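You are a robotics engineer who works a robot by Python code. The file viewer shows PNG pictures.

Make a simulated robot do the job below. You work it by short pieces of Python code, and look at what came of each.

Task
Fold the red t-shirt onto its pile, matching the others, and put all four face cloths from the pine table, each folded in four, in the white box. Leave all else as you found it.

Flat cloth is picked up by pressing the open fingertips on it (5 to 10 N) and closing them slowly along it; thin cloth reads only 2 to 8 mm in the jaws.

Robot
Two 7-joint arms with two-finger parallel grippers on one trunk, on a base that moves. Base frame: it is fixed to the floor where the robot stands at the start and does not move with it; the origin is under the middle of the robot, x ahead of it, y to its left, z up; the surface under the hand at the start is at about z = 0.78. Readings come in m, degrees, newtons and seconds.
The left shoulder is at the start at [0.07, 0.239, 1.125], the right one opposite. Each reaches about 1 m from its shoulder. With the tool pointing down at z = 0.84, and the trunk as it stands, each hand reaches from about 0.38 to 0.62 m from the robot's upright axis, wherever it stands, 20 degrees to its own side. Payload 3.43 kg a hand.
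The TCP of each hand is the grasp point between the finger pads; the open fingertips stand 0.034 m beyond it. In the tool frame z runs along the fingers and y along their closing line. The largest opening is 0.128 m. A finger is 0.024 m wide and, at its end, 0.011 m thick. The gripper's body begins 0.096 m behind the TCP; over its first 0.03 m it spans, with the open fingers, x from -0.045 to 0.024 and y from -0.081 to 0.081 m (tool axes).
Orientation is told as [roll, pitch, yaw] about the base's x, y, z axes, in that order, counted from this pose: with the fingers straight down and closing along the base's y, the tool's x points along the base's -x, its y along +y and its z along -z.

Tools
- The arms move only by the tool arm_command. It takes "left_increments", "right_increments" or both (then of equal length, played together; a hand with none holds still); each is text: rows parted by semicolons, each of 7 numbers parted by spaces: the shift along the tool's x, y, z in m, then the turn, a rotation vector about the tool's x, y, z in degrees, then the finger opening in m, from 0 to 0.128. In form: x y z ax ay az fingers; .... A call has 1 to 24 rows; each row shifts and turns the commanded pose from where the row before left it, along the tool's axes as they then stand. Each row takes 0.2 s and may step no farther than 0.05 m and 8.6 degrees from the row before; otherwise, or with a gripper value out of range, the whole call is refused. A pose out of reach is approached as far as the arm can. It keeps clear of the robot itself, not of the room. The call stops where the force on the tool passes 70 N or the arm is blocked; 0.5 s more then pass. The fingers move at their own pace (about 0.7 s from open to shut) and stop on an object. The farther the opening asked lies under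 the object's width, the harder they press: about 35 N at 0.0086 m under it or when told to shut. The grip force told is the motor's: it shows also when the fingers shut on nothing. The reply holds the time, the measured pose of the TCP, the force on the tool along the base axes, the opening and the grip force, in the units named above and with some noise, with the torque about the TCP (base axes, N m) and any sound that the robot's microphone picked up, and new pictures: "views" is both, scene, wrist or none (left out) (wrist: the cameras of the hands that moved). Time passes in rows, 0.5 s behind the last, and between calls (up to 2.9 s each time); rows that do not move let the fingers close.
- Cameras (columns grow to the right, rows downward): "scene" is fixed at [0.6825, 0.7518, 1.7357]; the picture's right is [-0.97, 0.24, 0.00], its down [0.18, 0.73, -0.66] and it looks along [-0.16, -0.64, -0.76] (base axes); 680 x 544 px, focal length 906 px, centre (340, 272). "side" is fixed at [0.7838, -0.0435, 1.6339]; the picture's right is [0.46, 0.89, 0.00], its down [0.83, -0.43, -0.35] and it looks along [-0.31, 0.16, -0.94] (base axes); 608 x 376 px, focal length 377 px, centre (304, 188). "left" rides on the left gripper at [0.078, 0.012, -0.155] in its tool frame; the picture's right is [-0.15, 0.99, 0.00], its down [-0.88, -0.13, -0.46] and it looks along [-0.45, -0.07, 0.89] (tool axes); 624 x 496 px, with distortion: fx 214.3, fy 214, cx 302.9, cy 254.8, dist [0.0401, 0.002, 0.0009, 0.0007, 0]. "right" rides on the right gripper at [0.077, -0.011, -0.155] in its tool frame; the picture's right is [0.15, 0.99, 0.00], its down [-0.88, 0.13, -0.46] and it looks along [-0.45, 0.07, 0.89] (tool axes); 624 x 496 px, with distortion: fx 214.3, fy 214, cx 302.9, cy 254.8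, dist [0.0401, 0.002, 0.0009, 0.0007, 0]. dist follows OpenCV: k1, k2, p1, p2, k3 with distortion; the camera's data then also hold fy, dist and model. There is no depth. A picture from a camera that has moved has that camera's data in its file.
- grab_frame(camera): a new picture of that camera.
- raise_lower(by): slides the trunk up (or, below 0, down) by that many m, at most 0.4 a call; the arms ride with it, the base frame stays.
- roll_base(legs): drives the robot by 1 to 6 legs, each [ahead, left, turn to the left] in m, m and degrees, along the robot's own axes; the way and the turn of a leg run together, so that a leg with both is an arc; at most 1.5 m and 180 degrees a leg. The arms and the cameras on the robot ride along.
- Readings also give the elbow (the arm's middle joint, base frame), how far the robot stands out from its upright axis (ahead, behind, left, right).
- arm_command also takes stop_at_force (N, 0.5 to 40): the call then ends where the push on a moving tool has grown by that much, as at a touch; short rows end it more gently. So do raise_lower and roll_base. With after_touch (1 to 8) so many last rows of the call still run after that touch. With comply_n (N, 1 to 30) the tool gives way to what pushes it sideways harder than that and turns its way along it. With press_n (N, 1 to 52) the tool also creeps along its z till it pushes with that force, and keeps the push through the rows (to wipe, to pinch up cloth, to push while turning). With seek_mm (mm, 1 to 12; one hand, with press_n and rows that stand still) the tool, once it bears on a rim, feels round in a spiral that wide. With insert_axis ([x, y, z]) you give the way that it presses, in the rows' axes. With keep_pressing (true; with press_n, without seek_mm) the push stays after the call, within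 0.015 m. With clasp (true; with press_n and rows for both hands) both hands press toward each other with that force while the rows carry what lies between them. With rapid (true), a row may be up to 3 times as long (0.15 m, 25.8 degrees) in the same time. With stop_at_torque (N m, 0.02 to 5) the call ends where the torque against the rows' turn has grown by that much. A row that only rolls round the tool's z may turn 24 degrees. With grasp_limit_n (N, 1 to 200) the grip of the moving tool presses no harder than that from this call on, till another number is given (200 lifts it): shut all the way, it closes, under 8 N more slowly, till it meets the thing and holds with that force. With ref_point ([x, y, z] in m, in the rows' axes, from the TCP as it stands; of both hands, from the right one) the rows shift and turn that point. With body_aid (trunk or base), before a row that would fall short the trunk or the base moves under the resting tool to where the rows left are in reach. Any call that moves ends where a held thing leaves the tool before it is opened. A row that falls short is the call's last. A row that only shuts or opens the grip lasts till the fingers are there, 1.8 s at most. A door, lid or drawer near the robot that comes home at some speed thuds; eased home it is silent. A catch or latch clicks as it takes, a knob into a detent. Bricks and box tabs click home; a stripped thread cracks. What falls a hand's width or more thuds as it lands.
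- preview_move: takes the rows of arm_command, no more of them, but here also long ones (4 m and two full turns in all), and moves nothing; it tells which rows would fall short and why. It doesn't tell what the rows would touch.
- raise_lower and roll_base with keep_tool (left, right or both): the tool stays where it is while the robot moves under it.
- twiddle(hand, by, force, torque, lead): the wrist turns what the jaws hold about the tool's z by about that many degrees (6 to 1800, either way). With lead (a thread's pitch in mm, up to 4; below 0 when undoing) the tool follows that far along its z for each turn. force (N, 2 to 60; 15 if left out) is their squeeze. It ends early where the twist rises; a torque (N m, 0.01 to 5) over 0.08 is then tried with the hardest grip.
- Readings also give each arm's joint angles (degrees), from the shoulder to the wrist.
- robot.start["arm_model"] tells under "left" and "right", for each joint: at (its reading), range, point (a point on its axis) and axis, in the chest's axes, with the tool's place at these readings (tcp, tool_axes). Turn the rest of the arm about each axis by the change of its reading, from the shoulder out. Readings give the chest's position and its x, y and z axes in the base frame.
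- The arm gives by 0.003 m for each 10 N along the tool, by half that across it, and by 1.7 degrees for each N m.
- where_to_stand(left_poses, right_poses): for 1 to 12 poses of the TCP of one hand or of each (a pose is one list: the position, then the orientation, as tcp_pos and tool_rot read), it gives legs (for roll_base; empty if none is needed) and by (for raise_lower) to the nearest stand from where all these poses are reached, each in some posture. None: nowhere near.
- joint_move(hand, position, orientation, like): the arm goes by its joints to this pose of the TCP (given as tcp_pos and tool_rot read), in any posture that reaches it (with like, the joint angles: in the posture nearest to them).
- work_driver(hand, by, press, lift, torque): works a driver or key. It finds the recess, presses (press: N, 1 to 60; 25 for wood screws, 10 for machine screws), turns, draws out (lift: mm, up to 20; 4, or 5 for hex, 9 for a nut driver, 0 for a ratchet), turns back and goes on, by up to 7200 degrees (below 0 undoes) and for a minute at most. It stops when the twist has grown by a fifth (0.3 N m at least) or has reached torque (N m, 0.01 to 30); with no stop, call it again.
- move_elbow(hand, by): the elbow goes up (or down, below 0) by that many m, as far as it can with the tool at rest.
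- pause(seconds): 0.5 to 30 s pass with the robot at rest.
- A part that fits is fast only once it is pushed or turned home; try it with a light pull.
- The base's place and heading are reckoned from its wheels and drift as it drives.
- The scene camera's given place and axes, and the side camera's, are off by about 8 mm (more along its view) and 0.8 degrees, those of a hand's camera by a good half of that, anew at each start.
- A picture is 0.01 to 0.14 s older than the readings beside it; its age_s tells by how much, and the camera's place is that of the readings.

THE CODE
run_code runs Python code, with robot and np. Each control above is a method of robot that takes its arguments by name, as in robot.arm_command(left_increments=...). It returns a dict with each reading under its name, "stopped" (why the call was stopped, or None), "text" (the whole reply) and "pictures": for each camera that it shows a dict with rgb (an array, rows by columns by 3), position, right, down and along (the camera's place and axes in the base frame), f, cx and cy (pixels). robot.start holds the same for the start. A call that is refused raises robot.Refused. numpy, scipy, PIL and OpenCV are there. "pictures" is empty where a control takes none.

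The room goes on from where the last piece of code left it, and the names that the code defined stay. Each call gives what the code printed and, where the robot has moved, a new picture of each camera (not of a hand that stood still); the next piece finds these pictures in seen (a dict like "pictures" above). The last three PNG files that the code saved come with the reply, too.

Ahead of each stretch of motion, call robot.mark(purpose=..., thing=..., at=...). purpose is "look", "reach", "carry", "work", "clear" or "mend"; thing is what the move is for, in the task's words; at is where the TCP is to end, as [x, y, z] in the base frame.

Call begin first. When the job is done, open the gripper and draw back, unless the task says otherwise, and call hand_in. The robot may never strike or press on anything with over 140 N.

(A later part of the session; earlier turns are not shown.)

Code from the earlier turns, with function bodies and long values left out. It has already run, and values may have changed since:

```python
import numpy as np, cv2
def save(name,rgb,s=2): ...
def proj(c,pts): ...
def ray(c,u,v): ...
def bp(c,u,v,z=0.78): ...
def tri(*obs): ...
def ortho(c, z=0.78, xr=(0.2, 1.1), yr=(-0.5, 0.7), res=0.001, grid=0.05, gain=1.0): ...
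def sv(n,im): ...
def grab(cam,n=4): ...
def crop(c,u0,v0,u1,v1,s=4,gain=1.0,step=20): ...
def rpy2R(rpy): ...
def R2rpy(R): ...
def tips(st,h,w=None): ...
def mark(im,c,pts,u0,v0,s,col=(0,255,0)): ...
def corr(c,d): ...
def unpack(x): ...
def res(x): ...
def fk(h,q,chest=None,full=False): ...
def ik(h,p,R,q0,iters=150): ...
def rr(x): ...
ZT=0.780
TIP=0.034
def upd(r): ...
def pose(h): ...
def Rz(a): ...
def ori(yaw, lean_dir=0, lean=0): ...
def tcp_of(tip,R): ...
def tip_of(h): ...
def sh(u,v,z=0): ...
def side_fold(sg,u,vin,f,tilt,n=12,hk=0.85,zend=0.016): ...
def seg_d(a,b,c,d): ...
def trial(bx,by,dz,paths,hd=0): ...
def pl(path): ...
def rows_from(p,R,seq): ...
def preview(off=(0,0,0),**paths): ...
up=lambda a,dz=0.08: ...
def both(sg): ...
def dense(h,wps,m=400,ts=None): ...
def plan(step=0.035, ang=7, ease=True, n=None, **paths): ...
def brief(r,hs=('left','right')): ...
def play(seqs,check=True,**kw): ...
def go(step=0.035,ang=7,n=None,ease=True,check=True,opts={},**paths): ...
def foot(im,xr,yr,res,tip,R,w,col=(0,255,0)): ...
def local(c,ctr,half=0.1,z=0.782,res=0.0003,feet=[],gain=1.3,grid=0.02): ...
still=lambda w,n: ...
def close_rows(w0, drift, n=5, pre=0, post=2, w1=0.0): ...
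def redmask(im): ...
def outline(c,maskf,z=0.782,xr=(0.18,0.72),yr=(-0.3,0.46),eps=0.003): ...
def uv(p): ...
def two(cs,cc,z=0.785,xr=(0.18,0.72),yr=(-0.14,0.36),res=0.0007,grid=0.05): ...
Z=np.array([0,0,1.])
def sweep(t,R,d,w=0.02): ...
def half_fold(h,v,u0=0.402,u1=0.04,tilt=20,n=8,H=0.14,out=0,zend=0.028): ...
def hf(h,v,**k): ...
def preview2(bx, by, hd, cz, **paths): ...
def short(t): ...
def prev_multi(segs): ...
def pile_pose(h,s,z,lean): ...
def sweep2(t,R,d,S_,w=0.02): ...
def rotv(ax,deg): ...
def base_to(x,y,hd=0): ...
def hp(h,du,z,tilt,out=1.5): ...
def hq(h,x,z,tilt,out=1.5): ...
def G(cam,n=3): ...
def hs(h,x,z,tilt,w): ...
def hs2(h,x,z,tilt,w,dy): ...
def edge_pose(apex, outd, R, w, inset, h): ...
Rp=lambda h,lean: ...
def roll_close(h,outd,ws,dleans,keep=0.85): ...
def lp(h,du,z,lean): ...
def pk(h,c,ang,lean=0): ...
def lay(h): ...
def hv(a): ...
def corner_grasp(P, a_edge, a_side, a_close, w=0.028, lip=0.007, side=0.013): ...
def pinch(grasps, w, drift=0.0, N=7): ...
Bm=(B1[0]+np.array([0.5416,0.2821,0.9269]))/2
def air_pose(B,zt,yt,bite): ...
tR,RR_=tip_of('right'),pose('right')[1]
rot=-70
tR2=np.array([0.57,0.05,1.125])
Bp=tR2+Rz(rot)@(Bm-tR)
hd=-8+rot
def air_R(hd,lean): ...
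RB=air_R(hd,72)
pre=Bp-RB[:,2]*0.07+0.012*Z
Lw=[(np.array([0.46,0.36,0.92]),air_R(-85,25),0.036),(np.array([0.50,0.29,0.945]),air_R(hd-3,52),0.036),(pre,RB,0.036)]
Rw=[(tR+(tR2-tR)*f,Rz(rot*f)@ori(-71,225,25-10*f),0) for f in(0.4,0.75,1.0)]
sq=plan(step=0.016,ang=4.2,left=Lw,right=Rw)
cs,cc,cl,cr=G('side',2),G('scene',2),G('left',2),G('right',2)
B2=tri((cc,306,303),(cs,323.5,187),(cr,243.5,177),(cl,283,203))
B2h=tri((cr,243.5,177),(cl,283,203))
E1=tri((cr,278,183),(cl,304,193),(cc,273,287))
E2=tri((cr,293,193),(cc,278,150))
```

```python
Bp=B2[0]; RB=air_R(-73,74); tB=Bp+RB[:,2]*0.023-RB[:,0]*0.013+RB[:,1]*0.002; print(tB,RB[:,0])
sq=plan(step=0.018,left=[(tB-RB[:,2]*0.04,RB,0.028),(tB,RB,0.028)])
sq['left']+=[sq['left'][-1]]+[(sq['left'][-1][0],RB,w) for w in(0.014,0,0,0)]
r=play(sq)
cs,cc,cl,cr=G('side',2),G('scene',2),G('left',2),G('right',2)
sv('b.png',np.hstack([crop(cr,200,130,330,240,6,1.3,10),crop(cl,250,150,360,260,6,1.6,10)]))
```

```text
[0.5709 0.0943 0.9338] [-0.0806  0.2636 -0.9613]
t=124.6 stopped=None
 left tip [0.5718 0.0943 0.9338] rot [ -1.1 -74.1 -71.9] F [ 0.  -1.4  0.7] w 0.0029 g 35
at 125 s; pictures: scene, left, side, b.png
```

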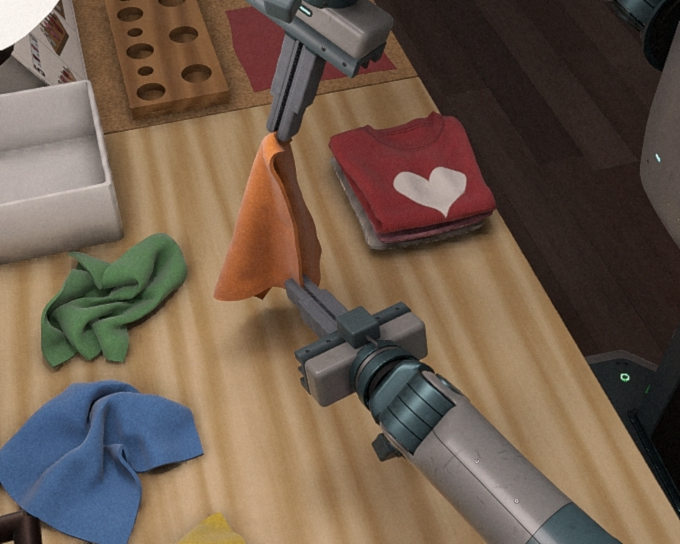

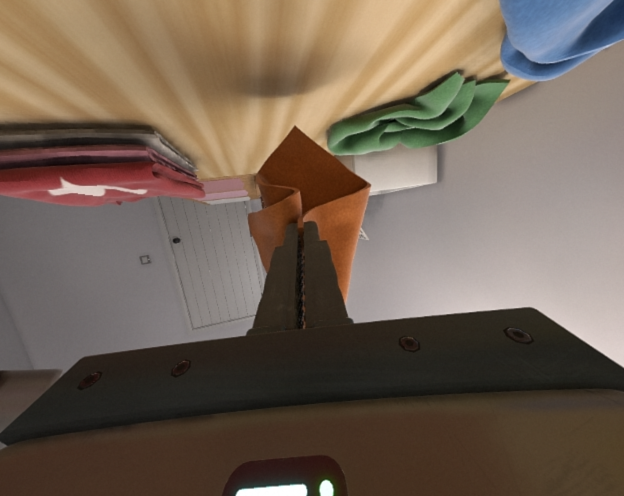

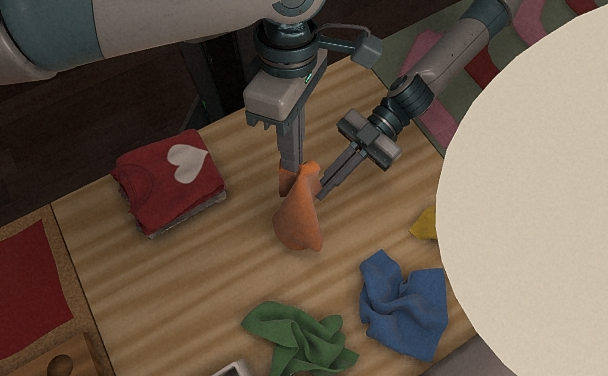

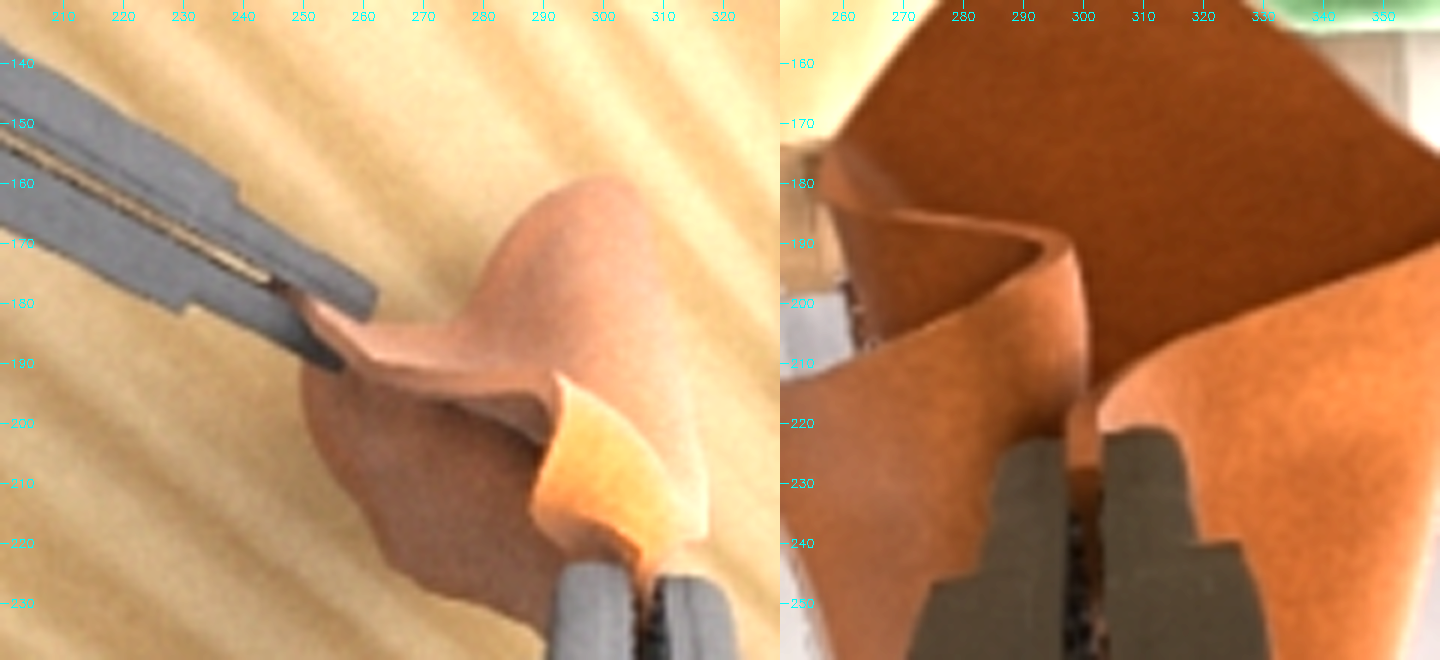

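```python
robot.mark(purpose='work',thing='spread the orange face cloth and fold it in half',at=[0.58,0.15,0.84])
Lw=[(np.array([0.58,0.16,0.952]),air_R(-78,55),0),(np.array([0.60,0.222,0.995]),air_R(-85,28),0),(np.array([0.62,0.252,1.035]),air_R(-90,4),0)]
Rw=[(np.array([0.58,0.05,1.11]),ori(-128,155,11),0),(np.array([0.60,0.05,1.08]),ori(-108,160,5),0),(np.array([0.62,0.048,1.035]),ori(-90,-90,4),0)]
r=go(step=0.025,ang=6,left=Lw,right=Rw)
```

```text
t=128.8 stopped=None
 left tip [0.6187 0.251  1.0354] rot [  0.2  -4.2 -89.9] F [-0.5 -0.2 -0.4] w 0.0027 g 35
 right tip [0.6204 0.0474 1.0355] rot [  0.3   4.2 -90.2] F [0.  0.3 0.2] w 0.0035 g 34
at 129 s; pictures: scene, right, left, side
```

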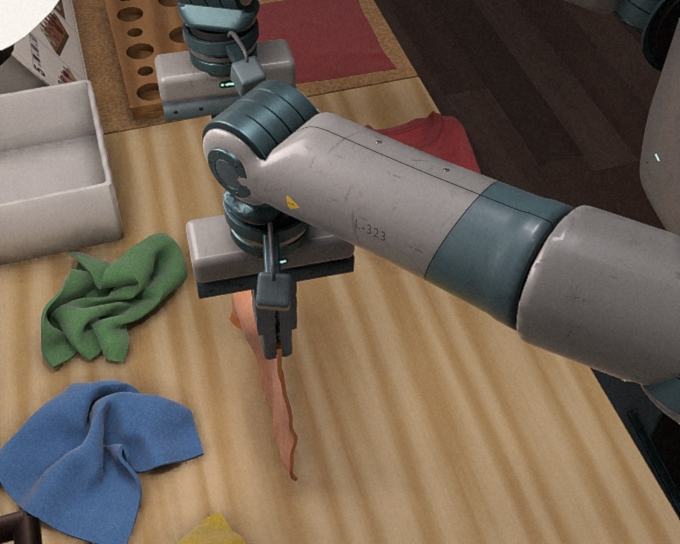

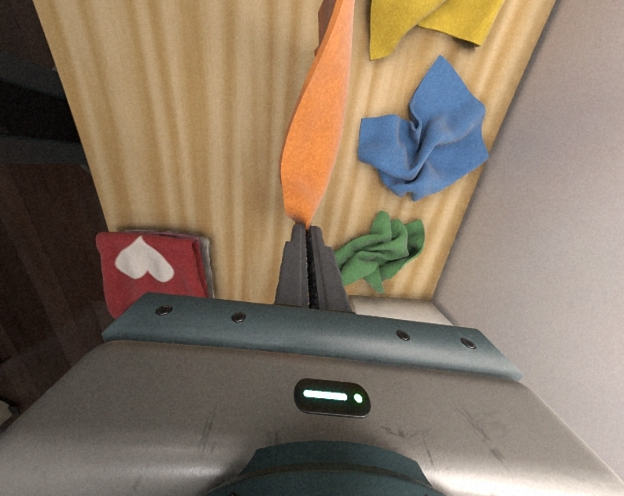

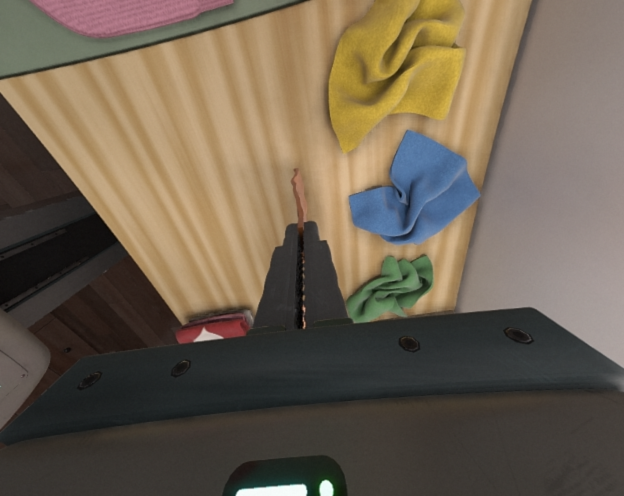

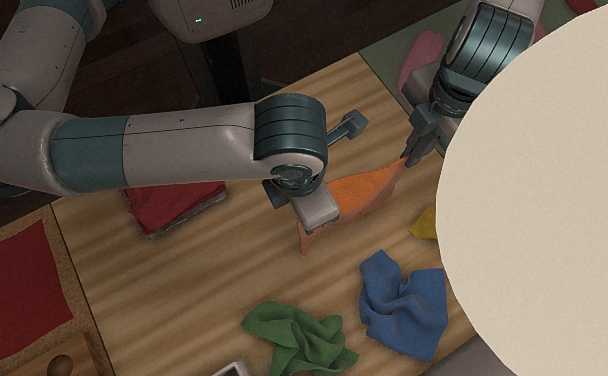

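```python
cs,cc,cl,cr=G('side',2),G('scene',2),G('left',2),G('right',2)
sv('a.png',np.hstack([crop(cc,210,280,330,490,4,1.3,10),crop(cs,280,135,420,275,6,1.7,10)]))
print(tri((cc,296,480),(cl,296,169)),tri((cs,305,255),(cc,232,320)))
```

```text
(array([0.6106, 0.2634, 0.7959]), [0.0013632549043543953, 0.0013632549043543687]) (array([0.6444, 0.0338, 0.8134]), [0.0008070649089228383, 0.0008070649089226876])
at 130 s; pictures: a.png
```

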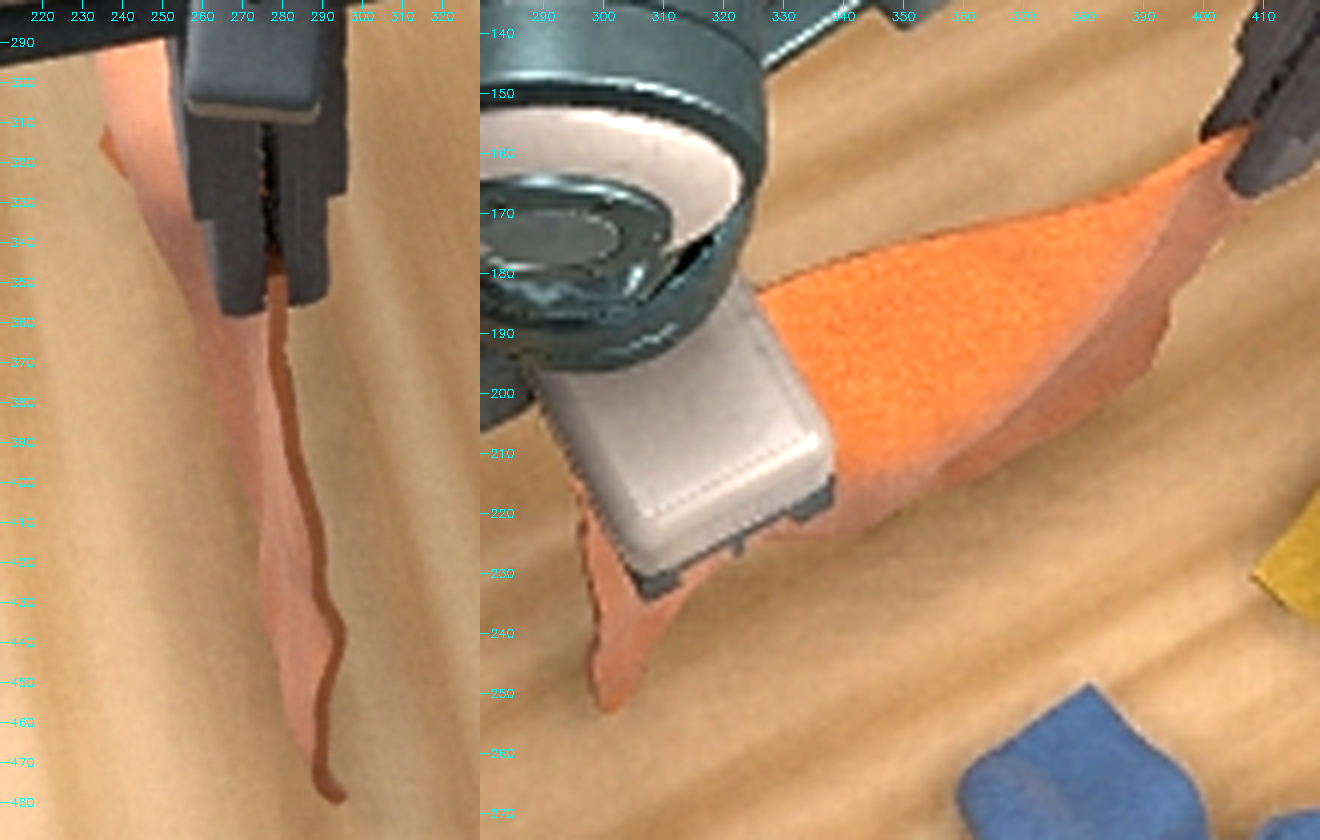

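```python
def pair(x,z,yl,yr,lean=0,dx=0,dz=0,out=3,yaw=-90):
    f=lambda sg: rotv([0,1,0],lean)@ori(yaw,sg*90,out)
    return (np.array([x,yl,z]),f(1),0),(np.array([x+dx,yr,z+dz]),f(-1),0)
W_=[pair(0.605,1.022,0.259,0.041,0,0,-0.008),pair(0.575,1.0,0.264,0.038,-2,0.002,-0.012),pair(0.52,0.96,0.264,0.038,-4,0.006,-0.011),pair(0.465,0.912,0.264,0.038,-5,0.01,-0.008),pair(0.41,0.868,0.264,0.038,-5,0.012,-0.005)]
r=go(step=0.022,ang=5,left=[w[0] for w in W_],right=[w[1] for w in W_])
cs,cc,cl,cr=G('side'),G('scene'),G('left'),G('right')
sv('a.png',two(cs,cc,z=0.784,xr=(0.33,0.7),yr=(-0.04,0.34),res=0.00055))
```

```text
t=134.9 stopped=None
 left tip [0.41   0.266  0.8673] rot [  4.6  -3.1 -90.4] F [ 0.8 -1.3  0.5] w 0.0027 g 35
 right tip [0.4213 0.038  0.8633] rot [  4.7   3.1 -89.7] F [0.7 2.2 0.2] w 0.0035 g 34
at 135 s; pictures: scene, right, left, side, a.png
```

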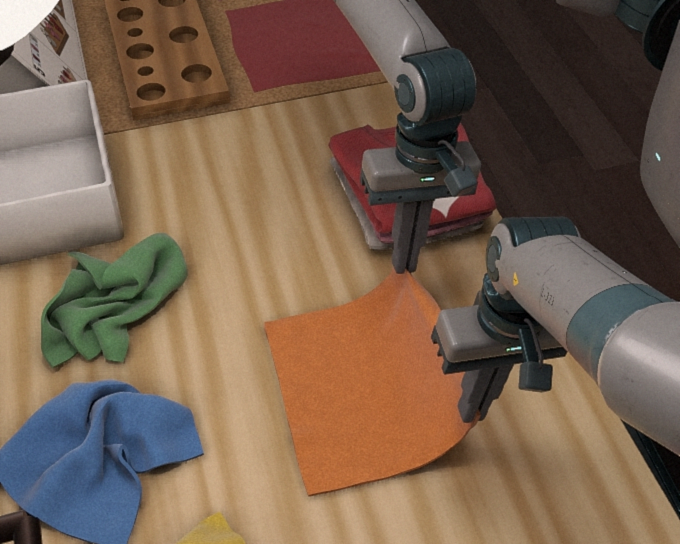

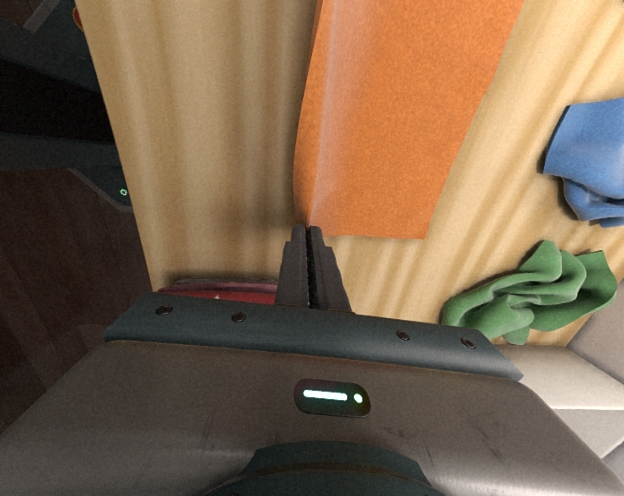

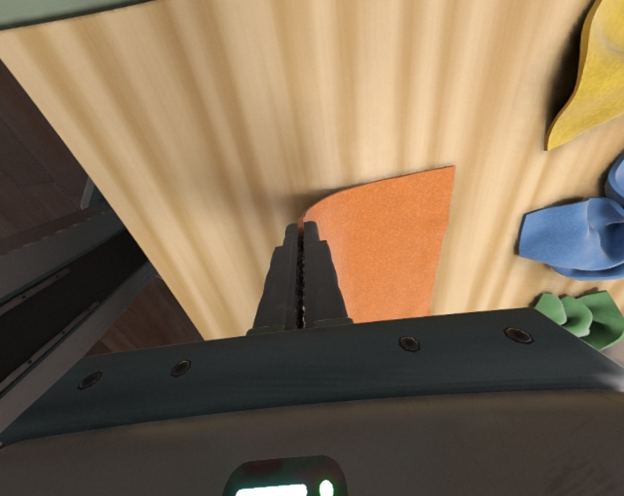

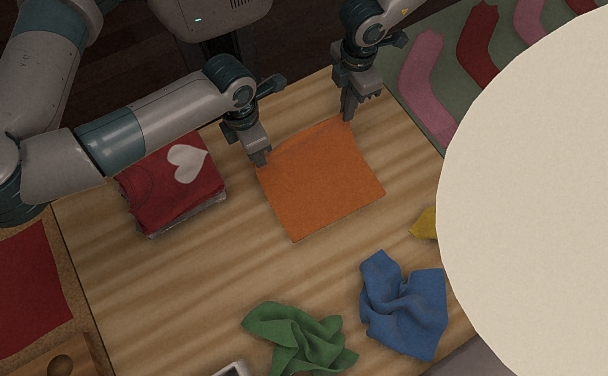

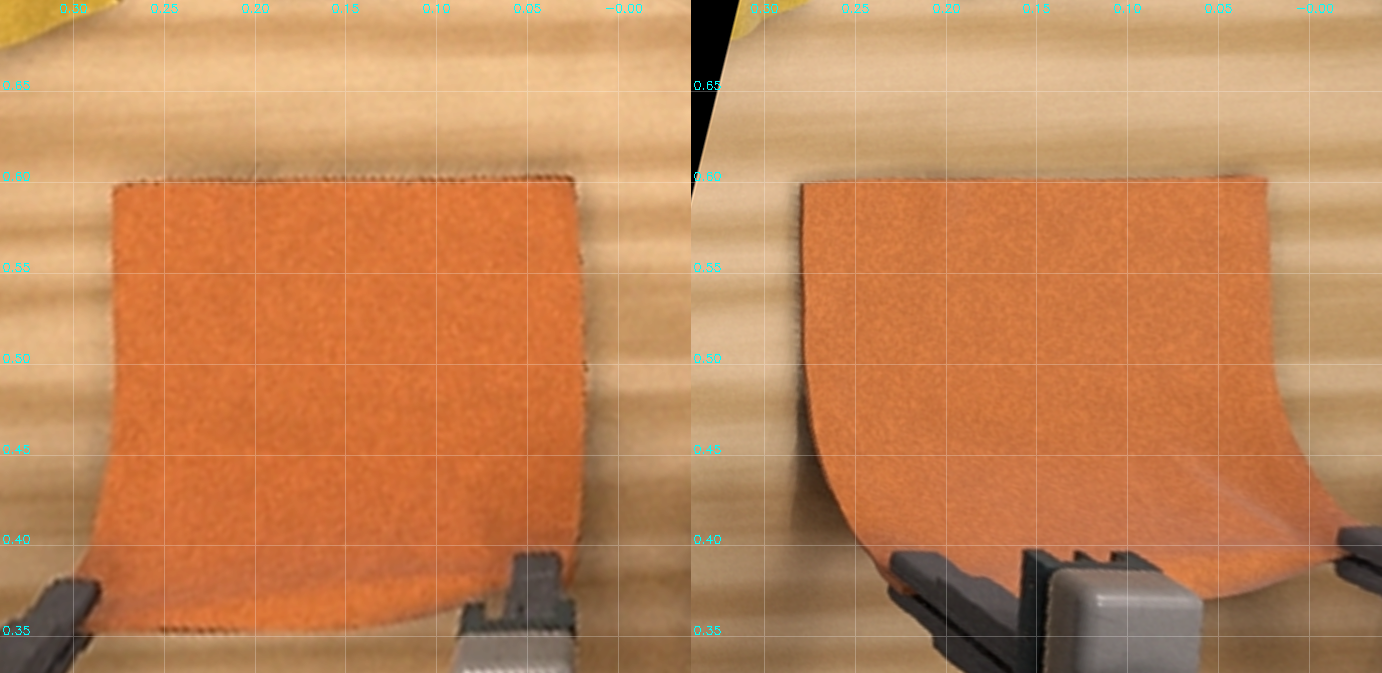

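```python
W_=[pair(0.44,0.876,0.2655,0.0385,3,0.006,-0.006,out=2),pair(0.49,0.872,0.2655,0.0385,14,-0.001,-0.007,out=1),pair(0.54,0.842,0.2655,0.0385,25,-0.006,-0.004,out=0),pair(0.577,0.799,0.2655,0.0385,33,-0.009,0,out=0)]
r=go(step=0.02,ang=5,left=[w[0] for w in W_],right=[w[1] for w in W_])
cs,cc,cl,cr=G('side'),G('scene'),G('left'),G('right')
sv('a.png',two(cs,cc,z=0.788,xr=(0.4,0.7),yr=(-0.04,0.34),res=0.00055))
sv('b.png',np.hstack([crop(cl,170,130,370,300,4,1.2),crop(cr,170,130,370,300,4,1.3)]))
```

```text
t=138.0 stopped=None
 left tip [0.5776 0.2652 0.8003] rot [-32.5   0.1 -89.8] F [ 0.6 -0.6  0.1] w 0.0027 g 35
 right tip [0.5688 0.0383 0.7993] rot [-32.8   0.  -89.6] F [-0.2  2.2 -0.6] w 0.0035 g 34
at 138 s; pictures: scene, right, left, side, a.png, b.png
```

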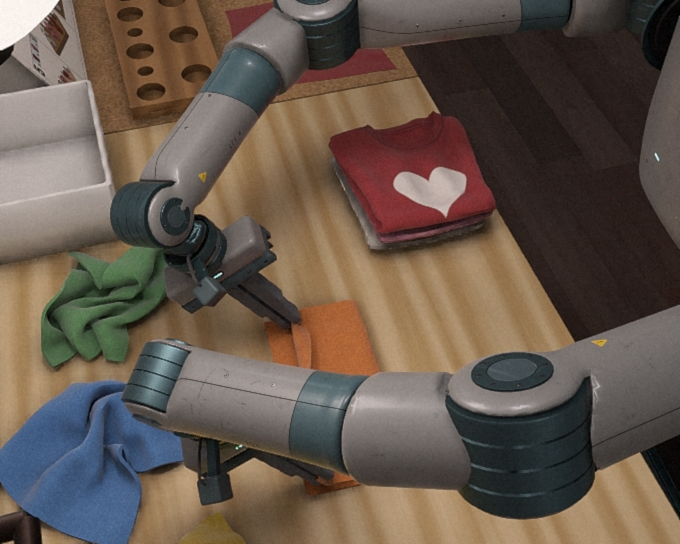

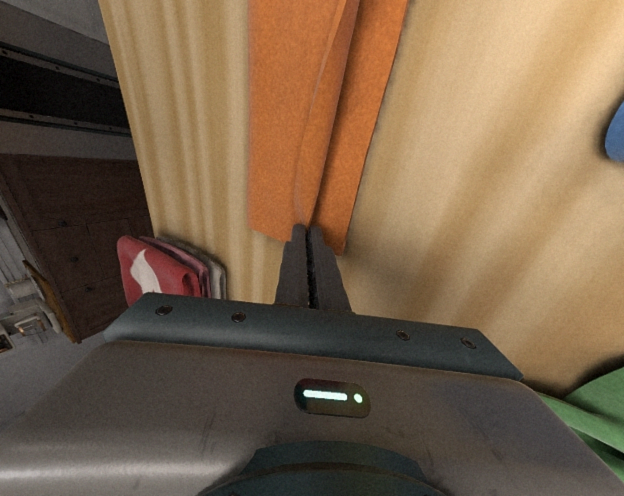

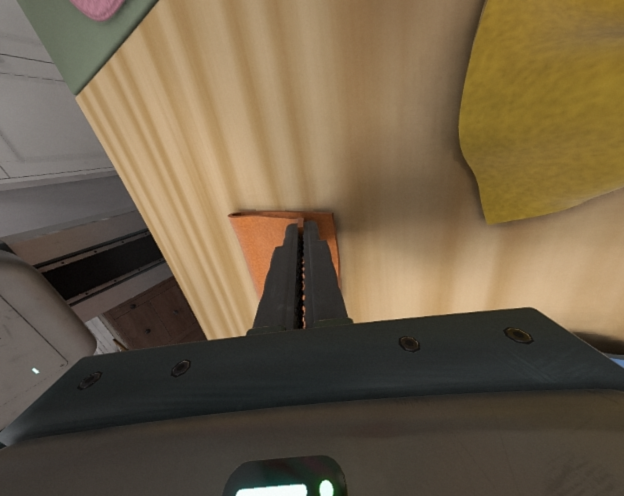

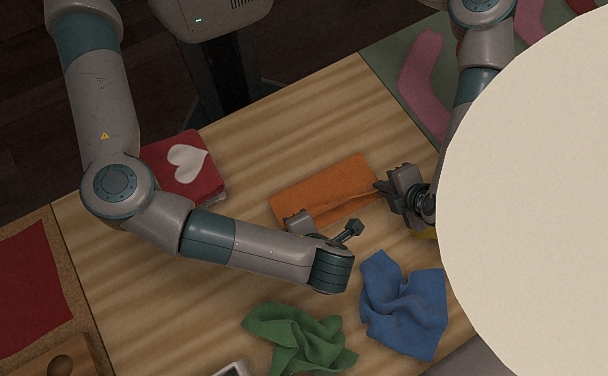

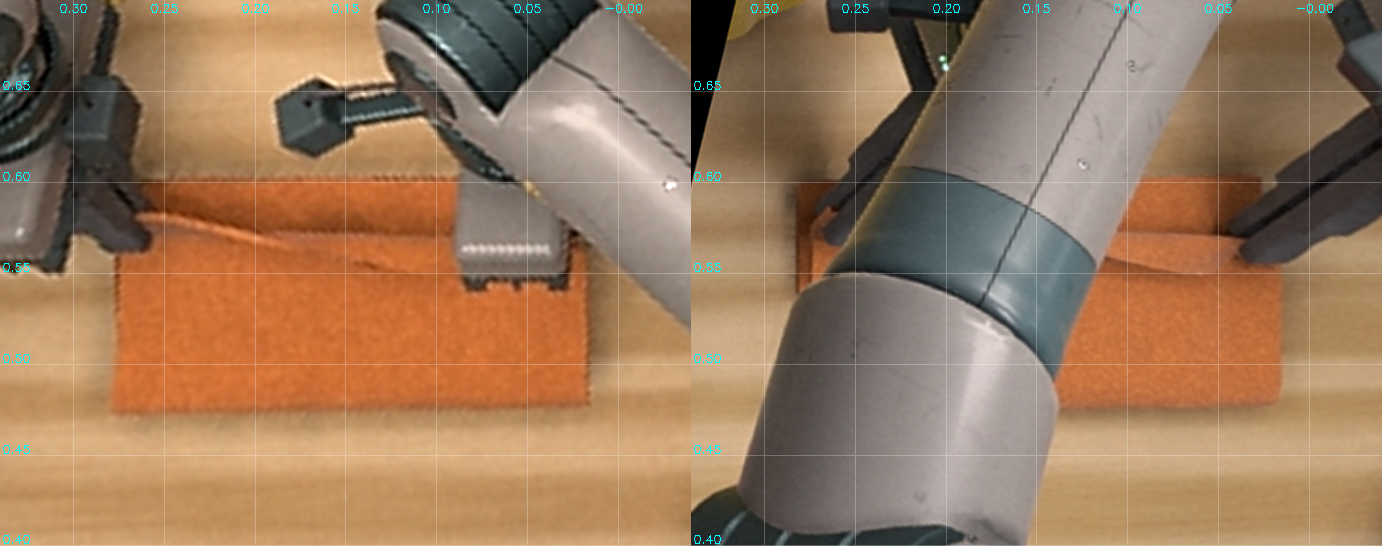

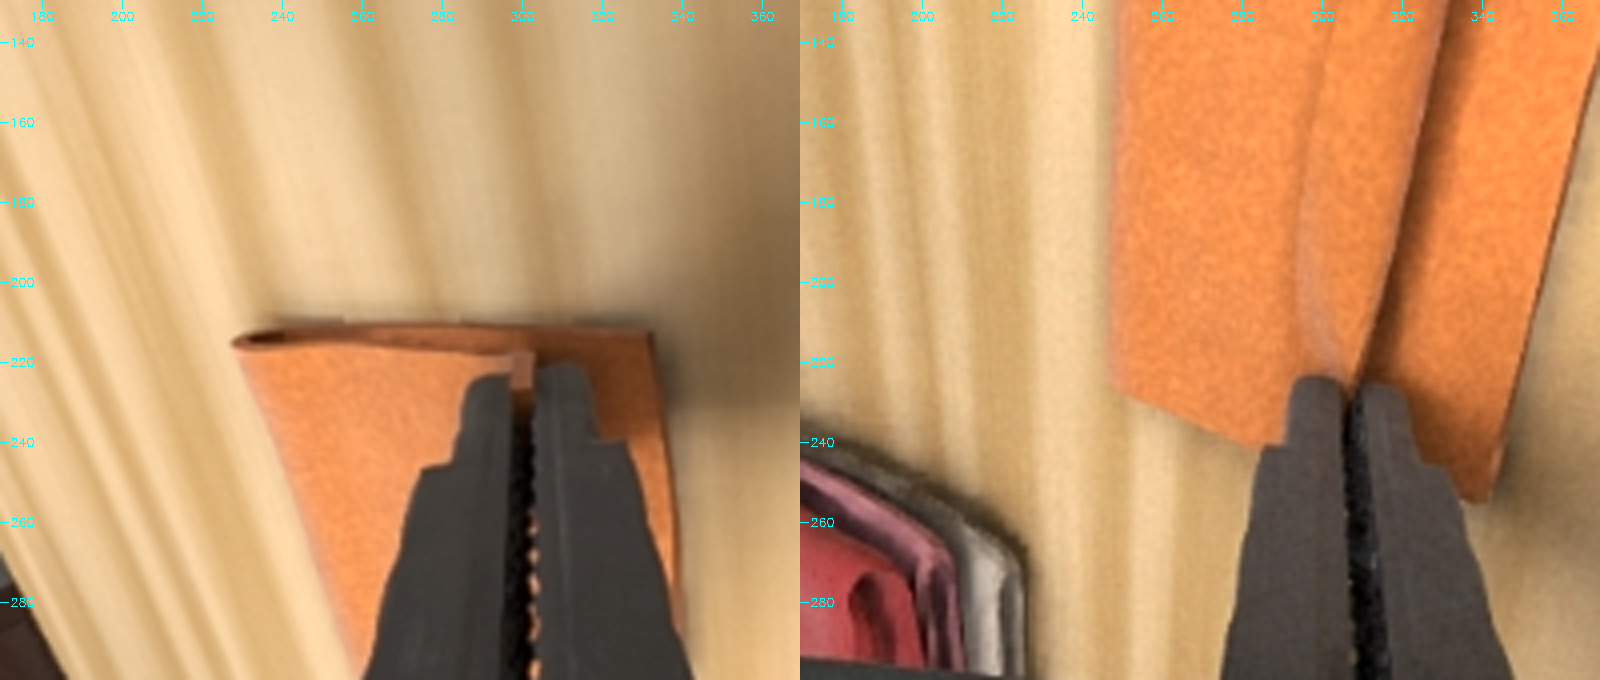

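```python
def release(dirs,w=0.018,S_=None,unlean=8):
    S_=S_ or [(0,0.001),(0.003,0.001),(0.012,0.001),(0.024,0.001),(0.036,0.003),(0.047,0.012),(0.055,0.030),(0.058,0.048)]
    sq={}
    for h,d in dirs.items():
        t=tip_of(h); R=pose(h)[1]; ax=np.cross(Z,d); sq[h]=[]
        for i,(a,b) in enumerate(S_):
            R2=rotv(ax,-unlean*max(0,i-4)/(len(S_)-5))@R
            sq[h].append((tcp_of(t+d*a+Z*b,R2),R2,w))
    return play(sq)
robot.mark(purpose='clear',thing='edge of the orange face cloth',at=[0.65,0.15,0.88])
r=release({'left':hv(0),'right':hv(0)})
cs,cc,cl,cr=G('side'),G('scene'),G('left'),G('right')
sv('a.png',two(cs,cc,z=0.788,xr=(0.4,0.7),yr=(-0.04,0.34),res=0.00055))
sv('b.png',np.hstack([ortho(c,0.788,(0.4,0.7),(-0.04,0.34),0.00055,0.05,1.2) for c in(cl,cr)]))
```

```text
t=145.8 stopped=None
 left tip [0.6359 0.2656 0.8483] rot [-24.8   0.3 -89.8] F [ 0.6 -0.3  0.4] w 0.0178 g 0
 right tip [0.6264 0.0387 0.8471] rot [-24.9   0.  -90.1] F [-0.4  0.9 -0.6] w 0.0185 g 0
at 146 s; pictures: scene, right, left, side, a.png, b.png
```

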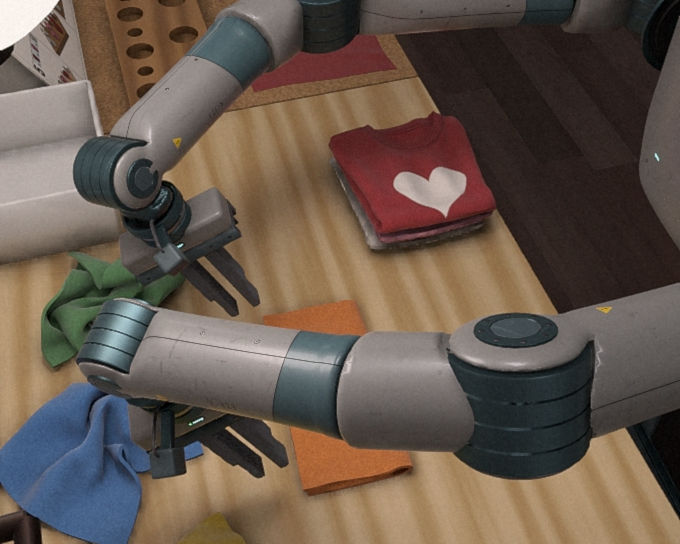

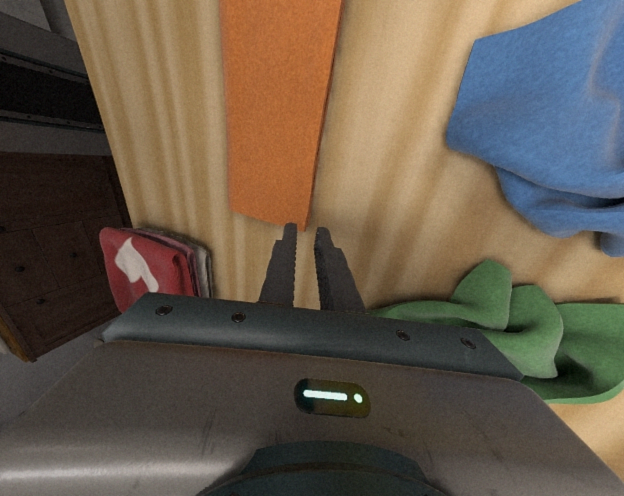

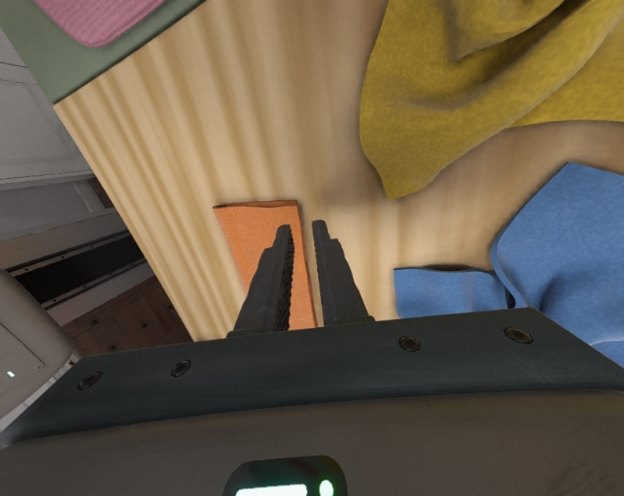

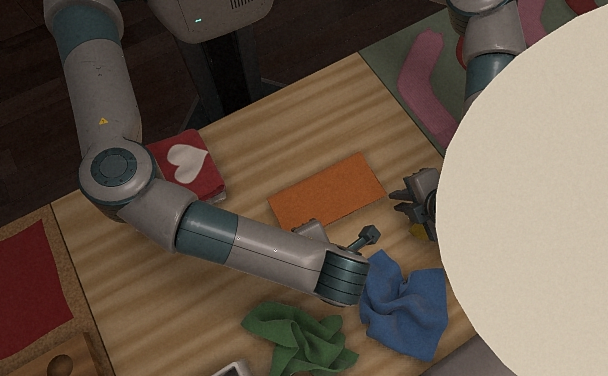

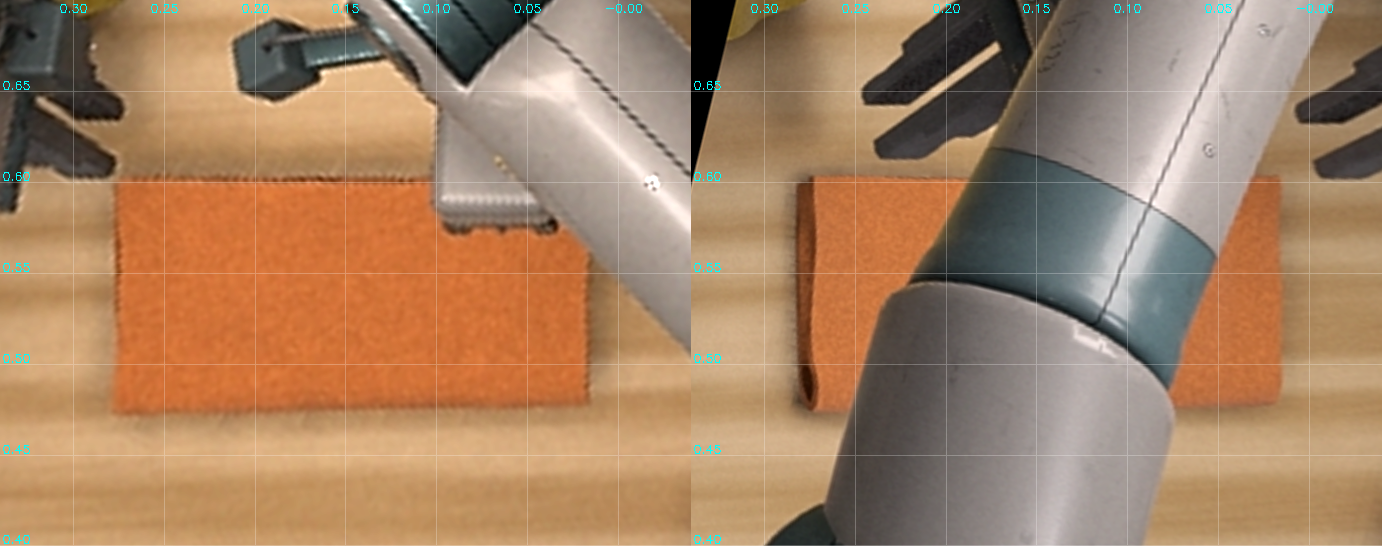

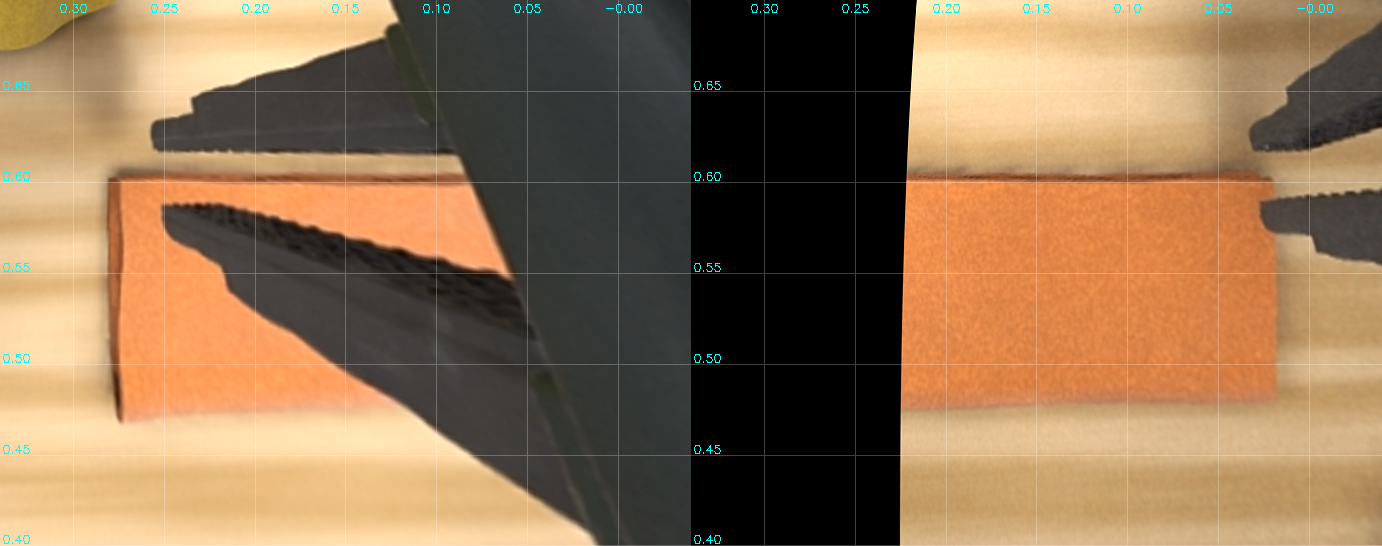

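```python
def Rlean(yaw,outd,lean): return rotv(np.cross(Z,outd),lean)@ori(yaw)
W3=0.036; ya=1.0; od=hv(90+ya)
gE=edge_pose((0.539,0.278),od,Rlean(ya,od,10),W3,0.029,0.008)
def fold2_path(t0,far,od,yaw,bite,l0=17,l1=-33,zend=0.027):
    # t0: tip after the pinch; far: where the held edge must land
    end=np.array([far[0],far[1],0])+od*bite; s=np.array([t0[0],t0[1],0]); c=(s+end)/2; r=np.linalg.norm(s-end)/2; o=[]
    for a in(18,45,75,105,135,160,180):
        f=a/180; p=c+(s-c)*np.cos(np.radians(a)); p[2]=ZT+0.008+0.80*r*np.sin(np.radians(a))+(zend-0.008)*min(1,1.5*f)
        o.append((p,Rlean(yaw,od,l0+(l1-l0)*np.clip((f-0.05)/0.95,0,1)),0))
    return o
F2=fold2_path(gE-od*0.012,(0.543,0.018),od,ya,0.03)
print(short(preview(left=[(gE+0.04*Z,Rlean(ya,od,10)),(gE,Rlean(ya,od,10))]+F2+[(F2[-1][0]-od*0.055+0.01*Z,F2[-1][1])])))
RW=(np.array([0.58,-0.30,0.93]),ori(-10),W3)
robot.mark(purpose='reach',thing='end of the halved orange face cloth',at=list(gE+TIP*Z))
r=go(step=0.04,ang=7.5,left=[(np.array([0.60,0.275,0.858]),ori(-50,40,15),W3),(gE+0.04*Z,Rlean(ya,od,10),W3)],right=[(np.array([0.61,-0.10,0.895]),ori(-55,0,12),W3),RW])
cl,cr=G('left'),G('right'); cbox=cr
sv('b.png',local(cl,gE,z=0.785,feet=[(gE,Rlean(ya,od,10),W3)],gain=1.1))
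```

```text
l:row 8, 9, 10 (row 8: the arm would meet the other arm 0.015
t=149.9 stopped=None
 left tip [0.5394 0.2665 0.8252] rot [-10.1  -0.1   1. ] F [ 0.  -0.2  0.3] w 0.0357 g 0
 right tip [ 0.5814 -0.3001  0.9306] rot [-0.2 -0.1 -9.8] F [ 0.3 -0.1  0. ] w 0.0355 g 0
at 150 s; pictures: scene, right, left, side, b.png
```

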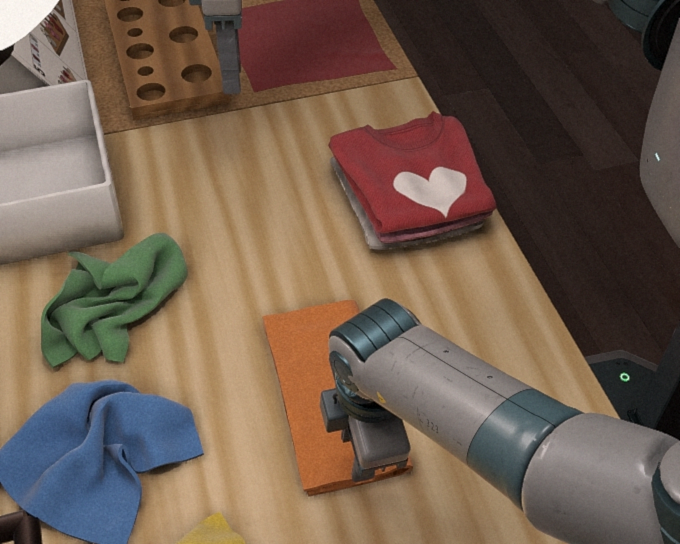

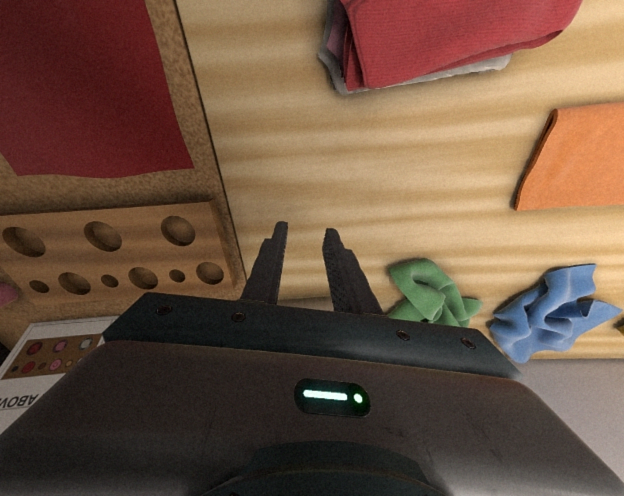

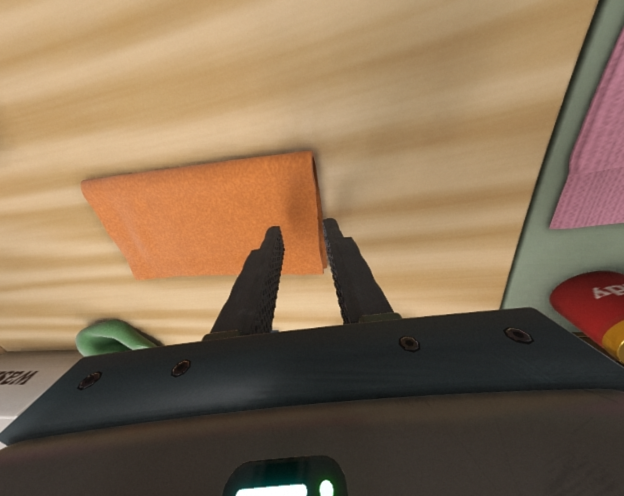

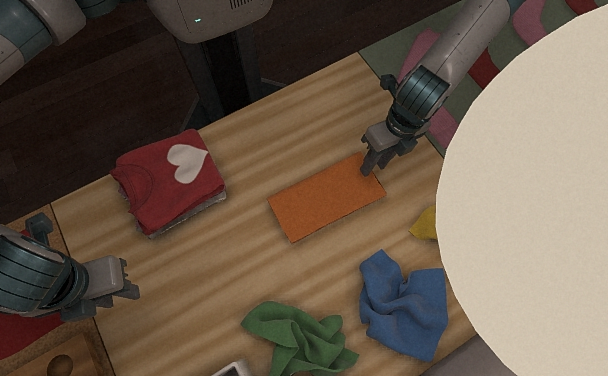

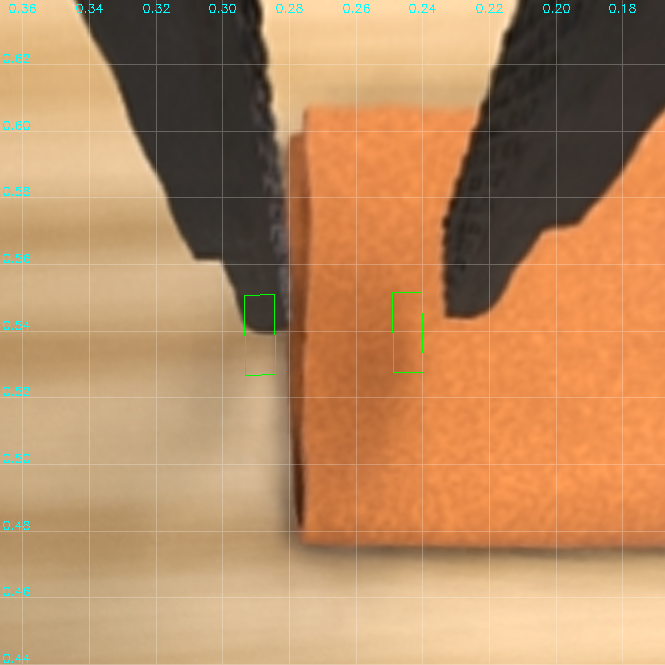

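```python
def edge_pinch(h,g,R,od,w,wmin=0.012,dl=8,N=8):
    go(step=0.022,**{h:[(g+0.006*Z,R,w)]})
    r=upd(robot.arm_command(press_n=N,**{h+'_increments':still(w,5)})); brief(r,[h])
    n=max(3,int(round((w-wmin)/0.005))); ws=list(np.linspace(w,wmin,n+1))+[0.0,0.0]; dls=list(np.linspace(0,dl,n+1)[1:])+[dl,dl]
    s=roll_close(h,od,ws,dls); s=s+[s[-1]]*2
    return play({h:s},press_n=N)
r=edge_pinch('left',gE+[-0.001,0,0],Rlean(ya,od,10),od,W3)
cl=G('left'); cc=G('scene'); cs=G('side')
sv('b.png',np.hstack([crop(cl,220,150,380,310,4,1.2),crop(cc,290,400,450,560,4,1.2)[:640] if False else cv2.copyMakeBorder(crop(cc,280,384,440,544,4,1.2),0,0,0,0,0)]))
```

```text
t=151.2 stopped=None
 left tip [0.5389 0.2668 0.7906] rot [-10.1  -0.1   1. ] F [ 0.2 -0.2 -0.2] w 0.0357 g 0
t=152.6 stopped=None
 left tip [0.5387 0.2658 0.785 ] rot [-9.4 -0.2  0.9] F [-1.1  2.   9.7] w 0.0357 g 0
t=154.5 stopped=None
 left tip [0.5385 0.2544 0.785 ] rot [-17.7  -0.2   0.7] F [0.1 1.3 7.1] w 0.0064 g 11
at 155 s; pictures: scene, left, side, b.png
```

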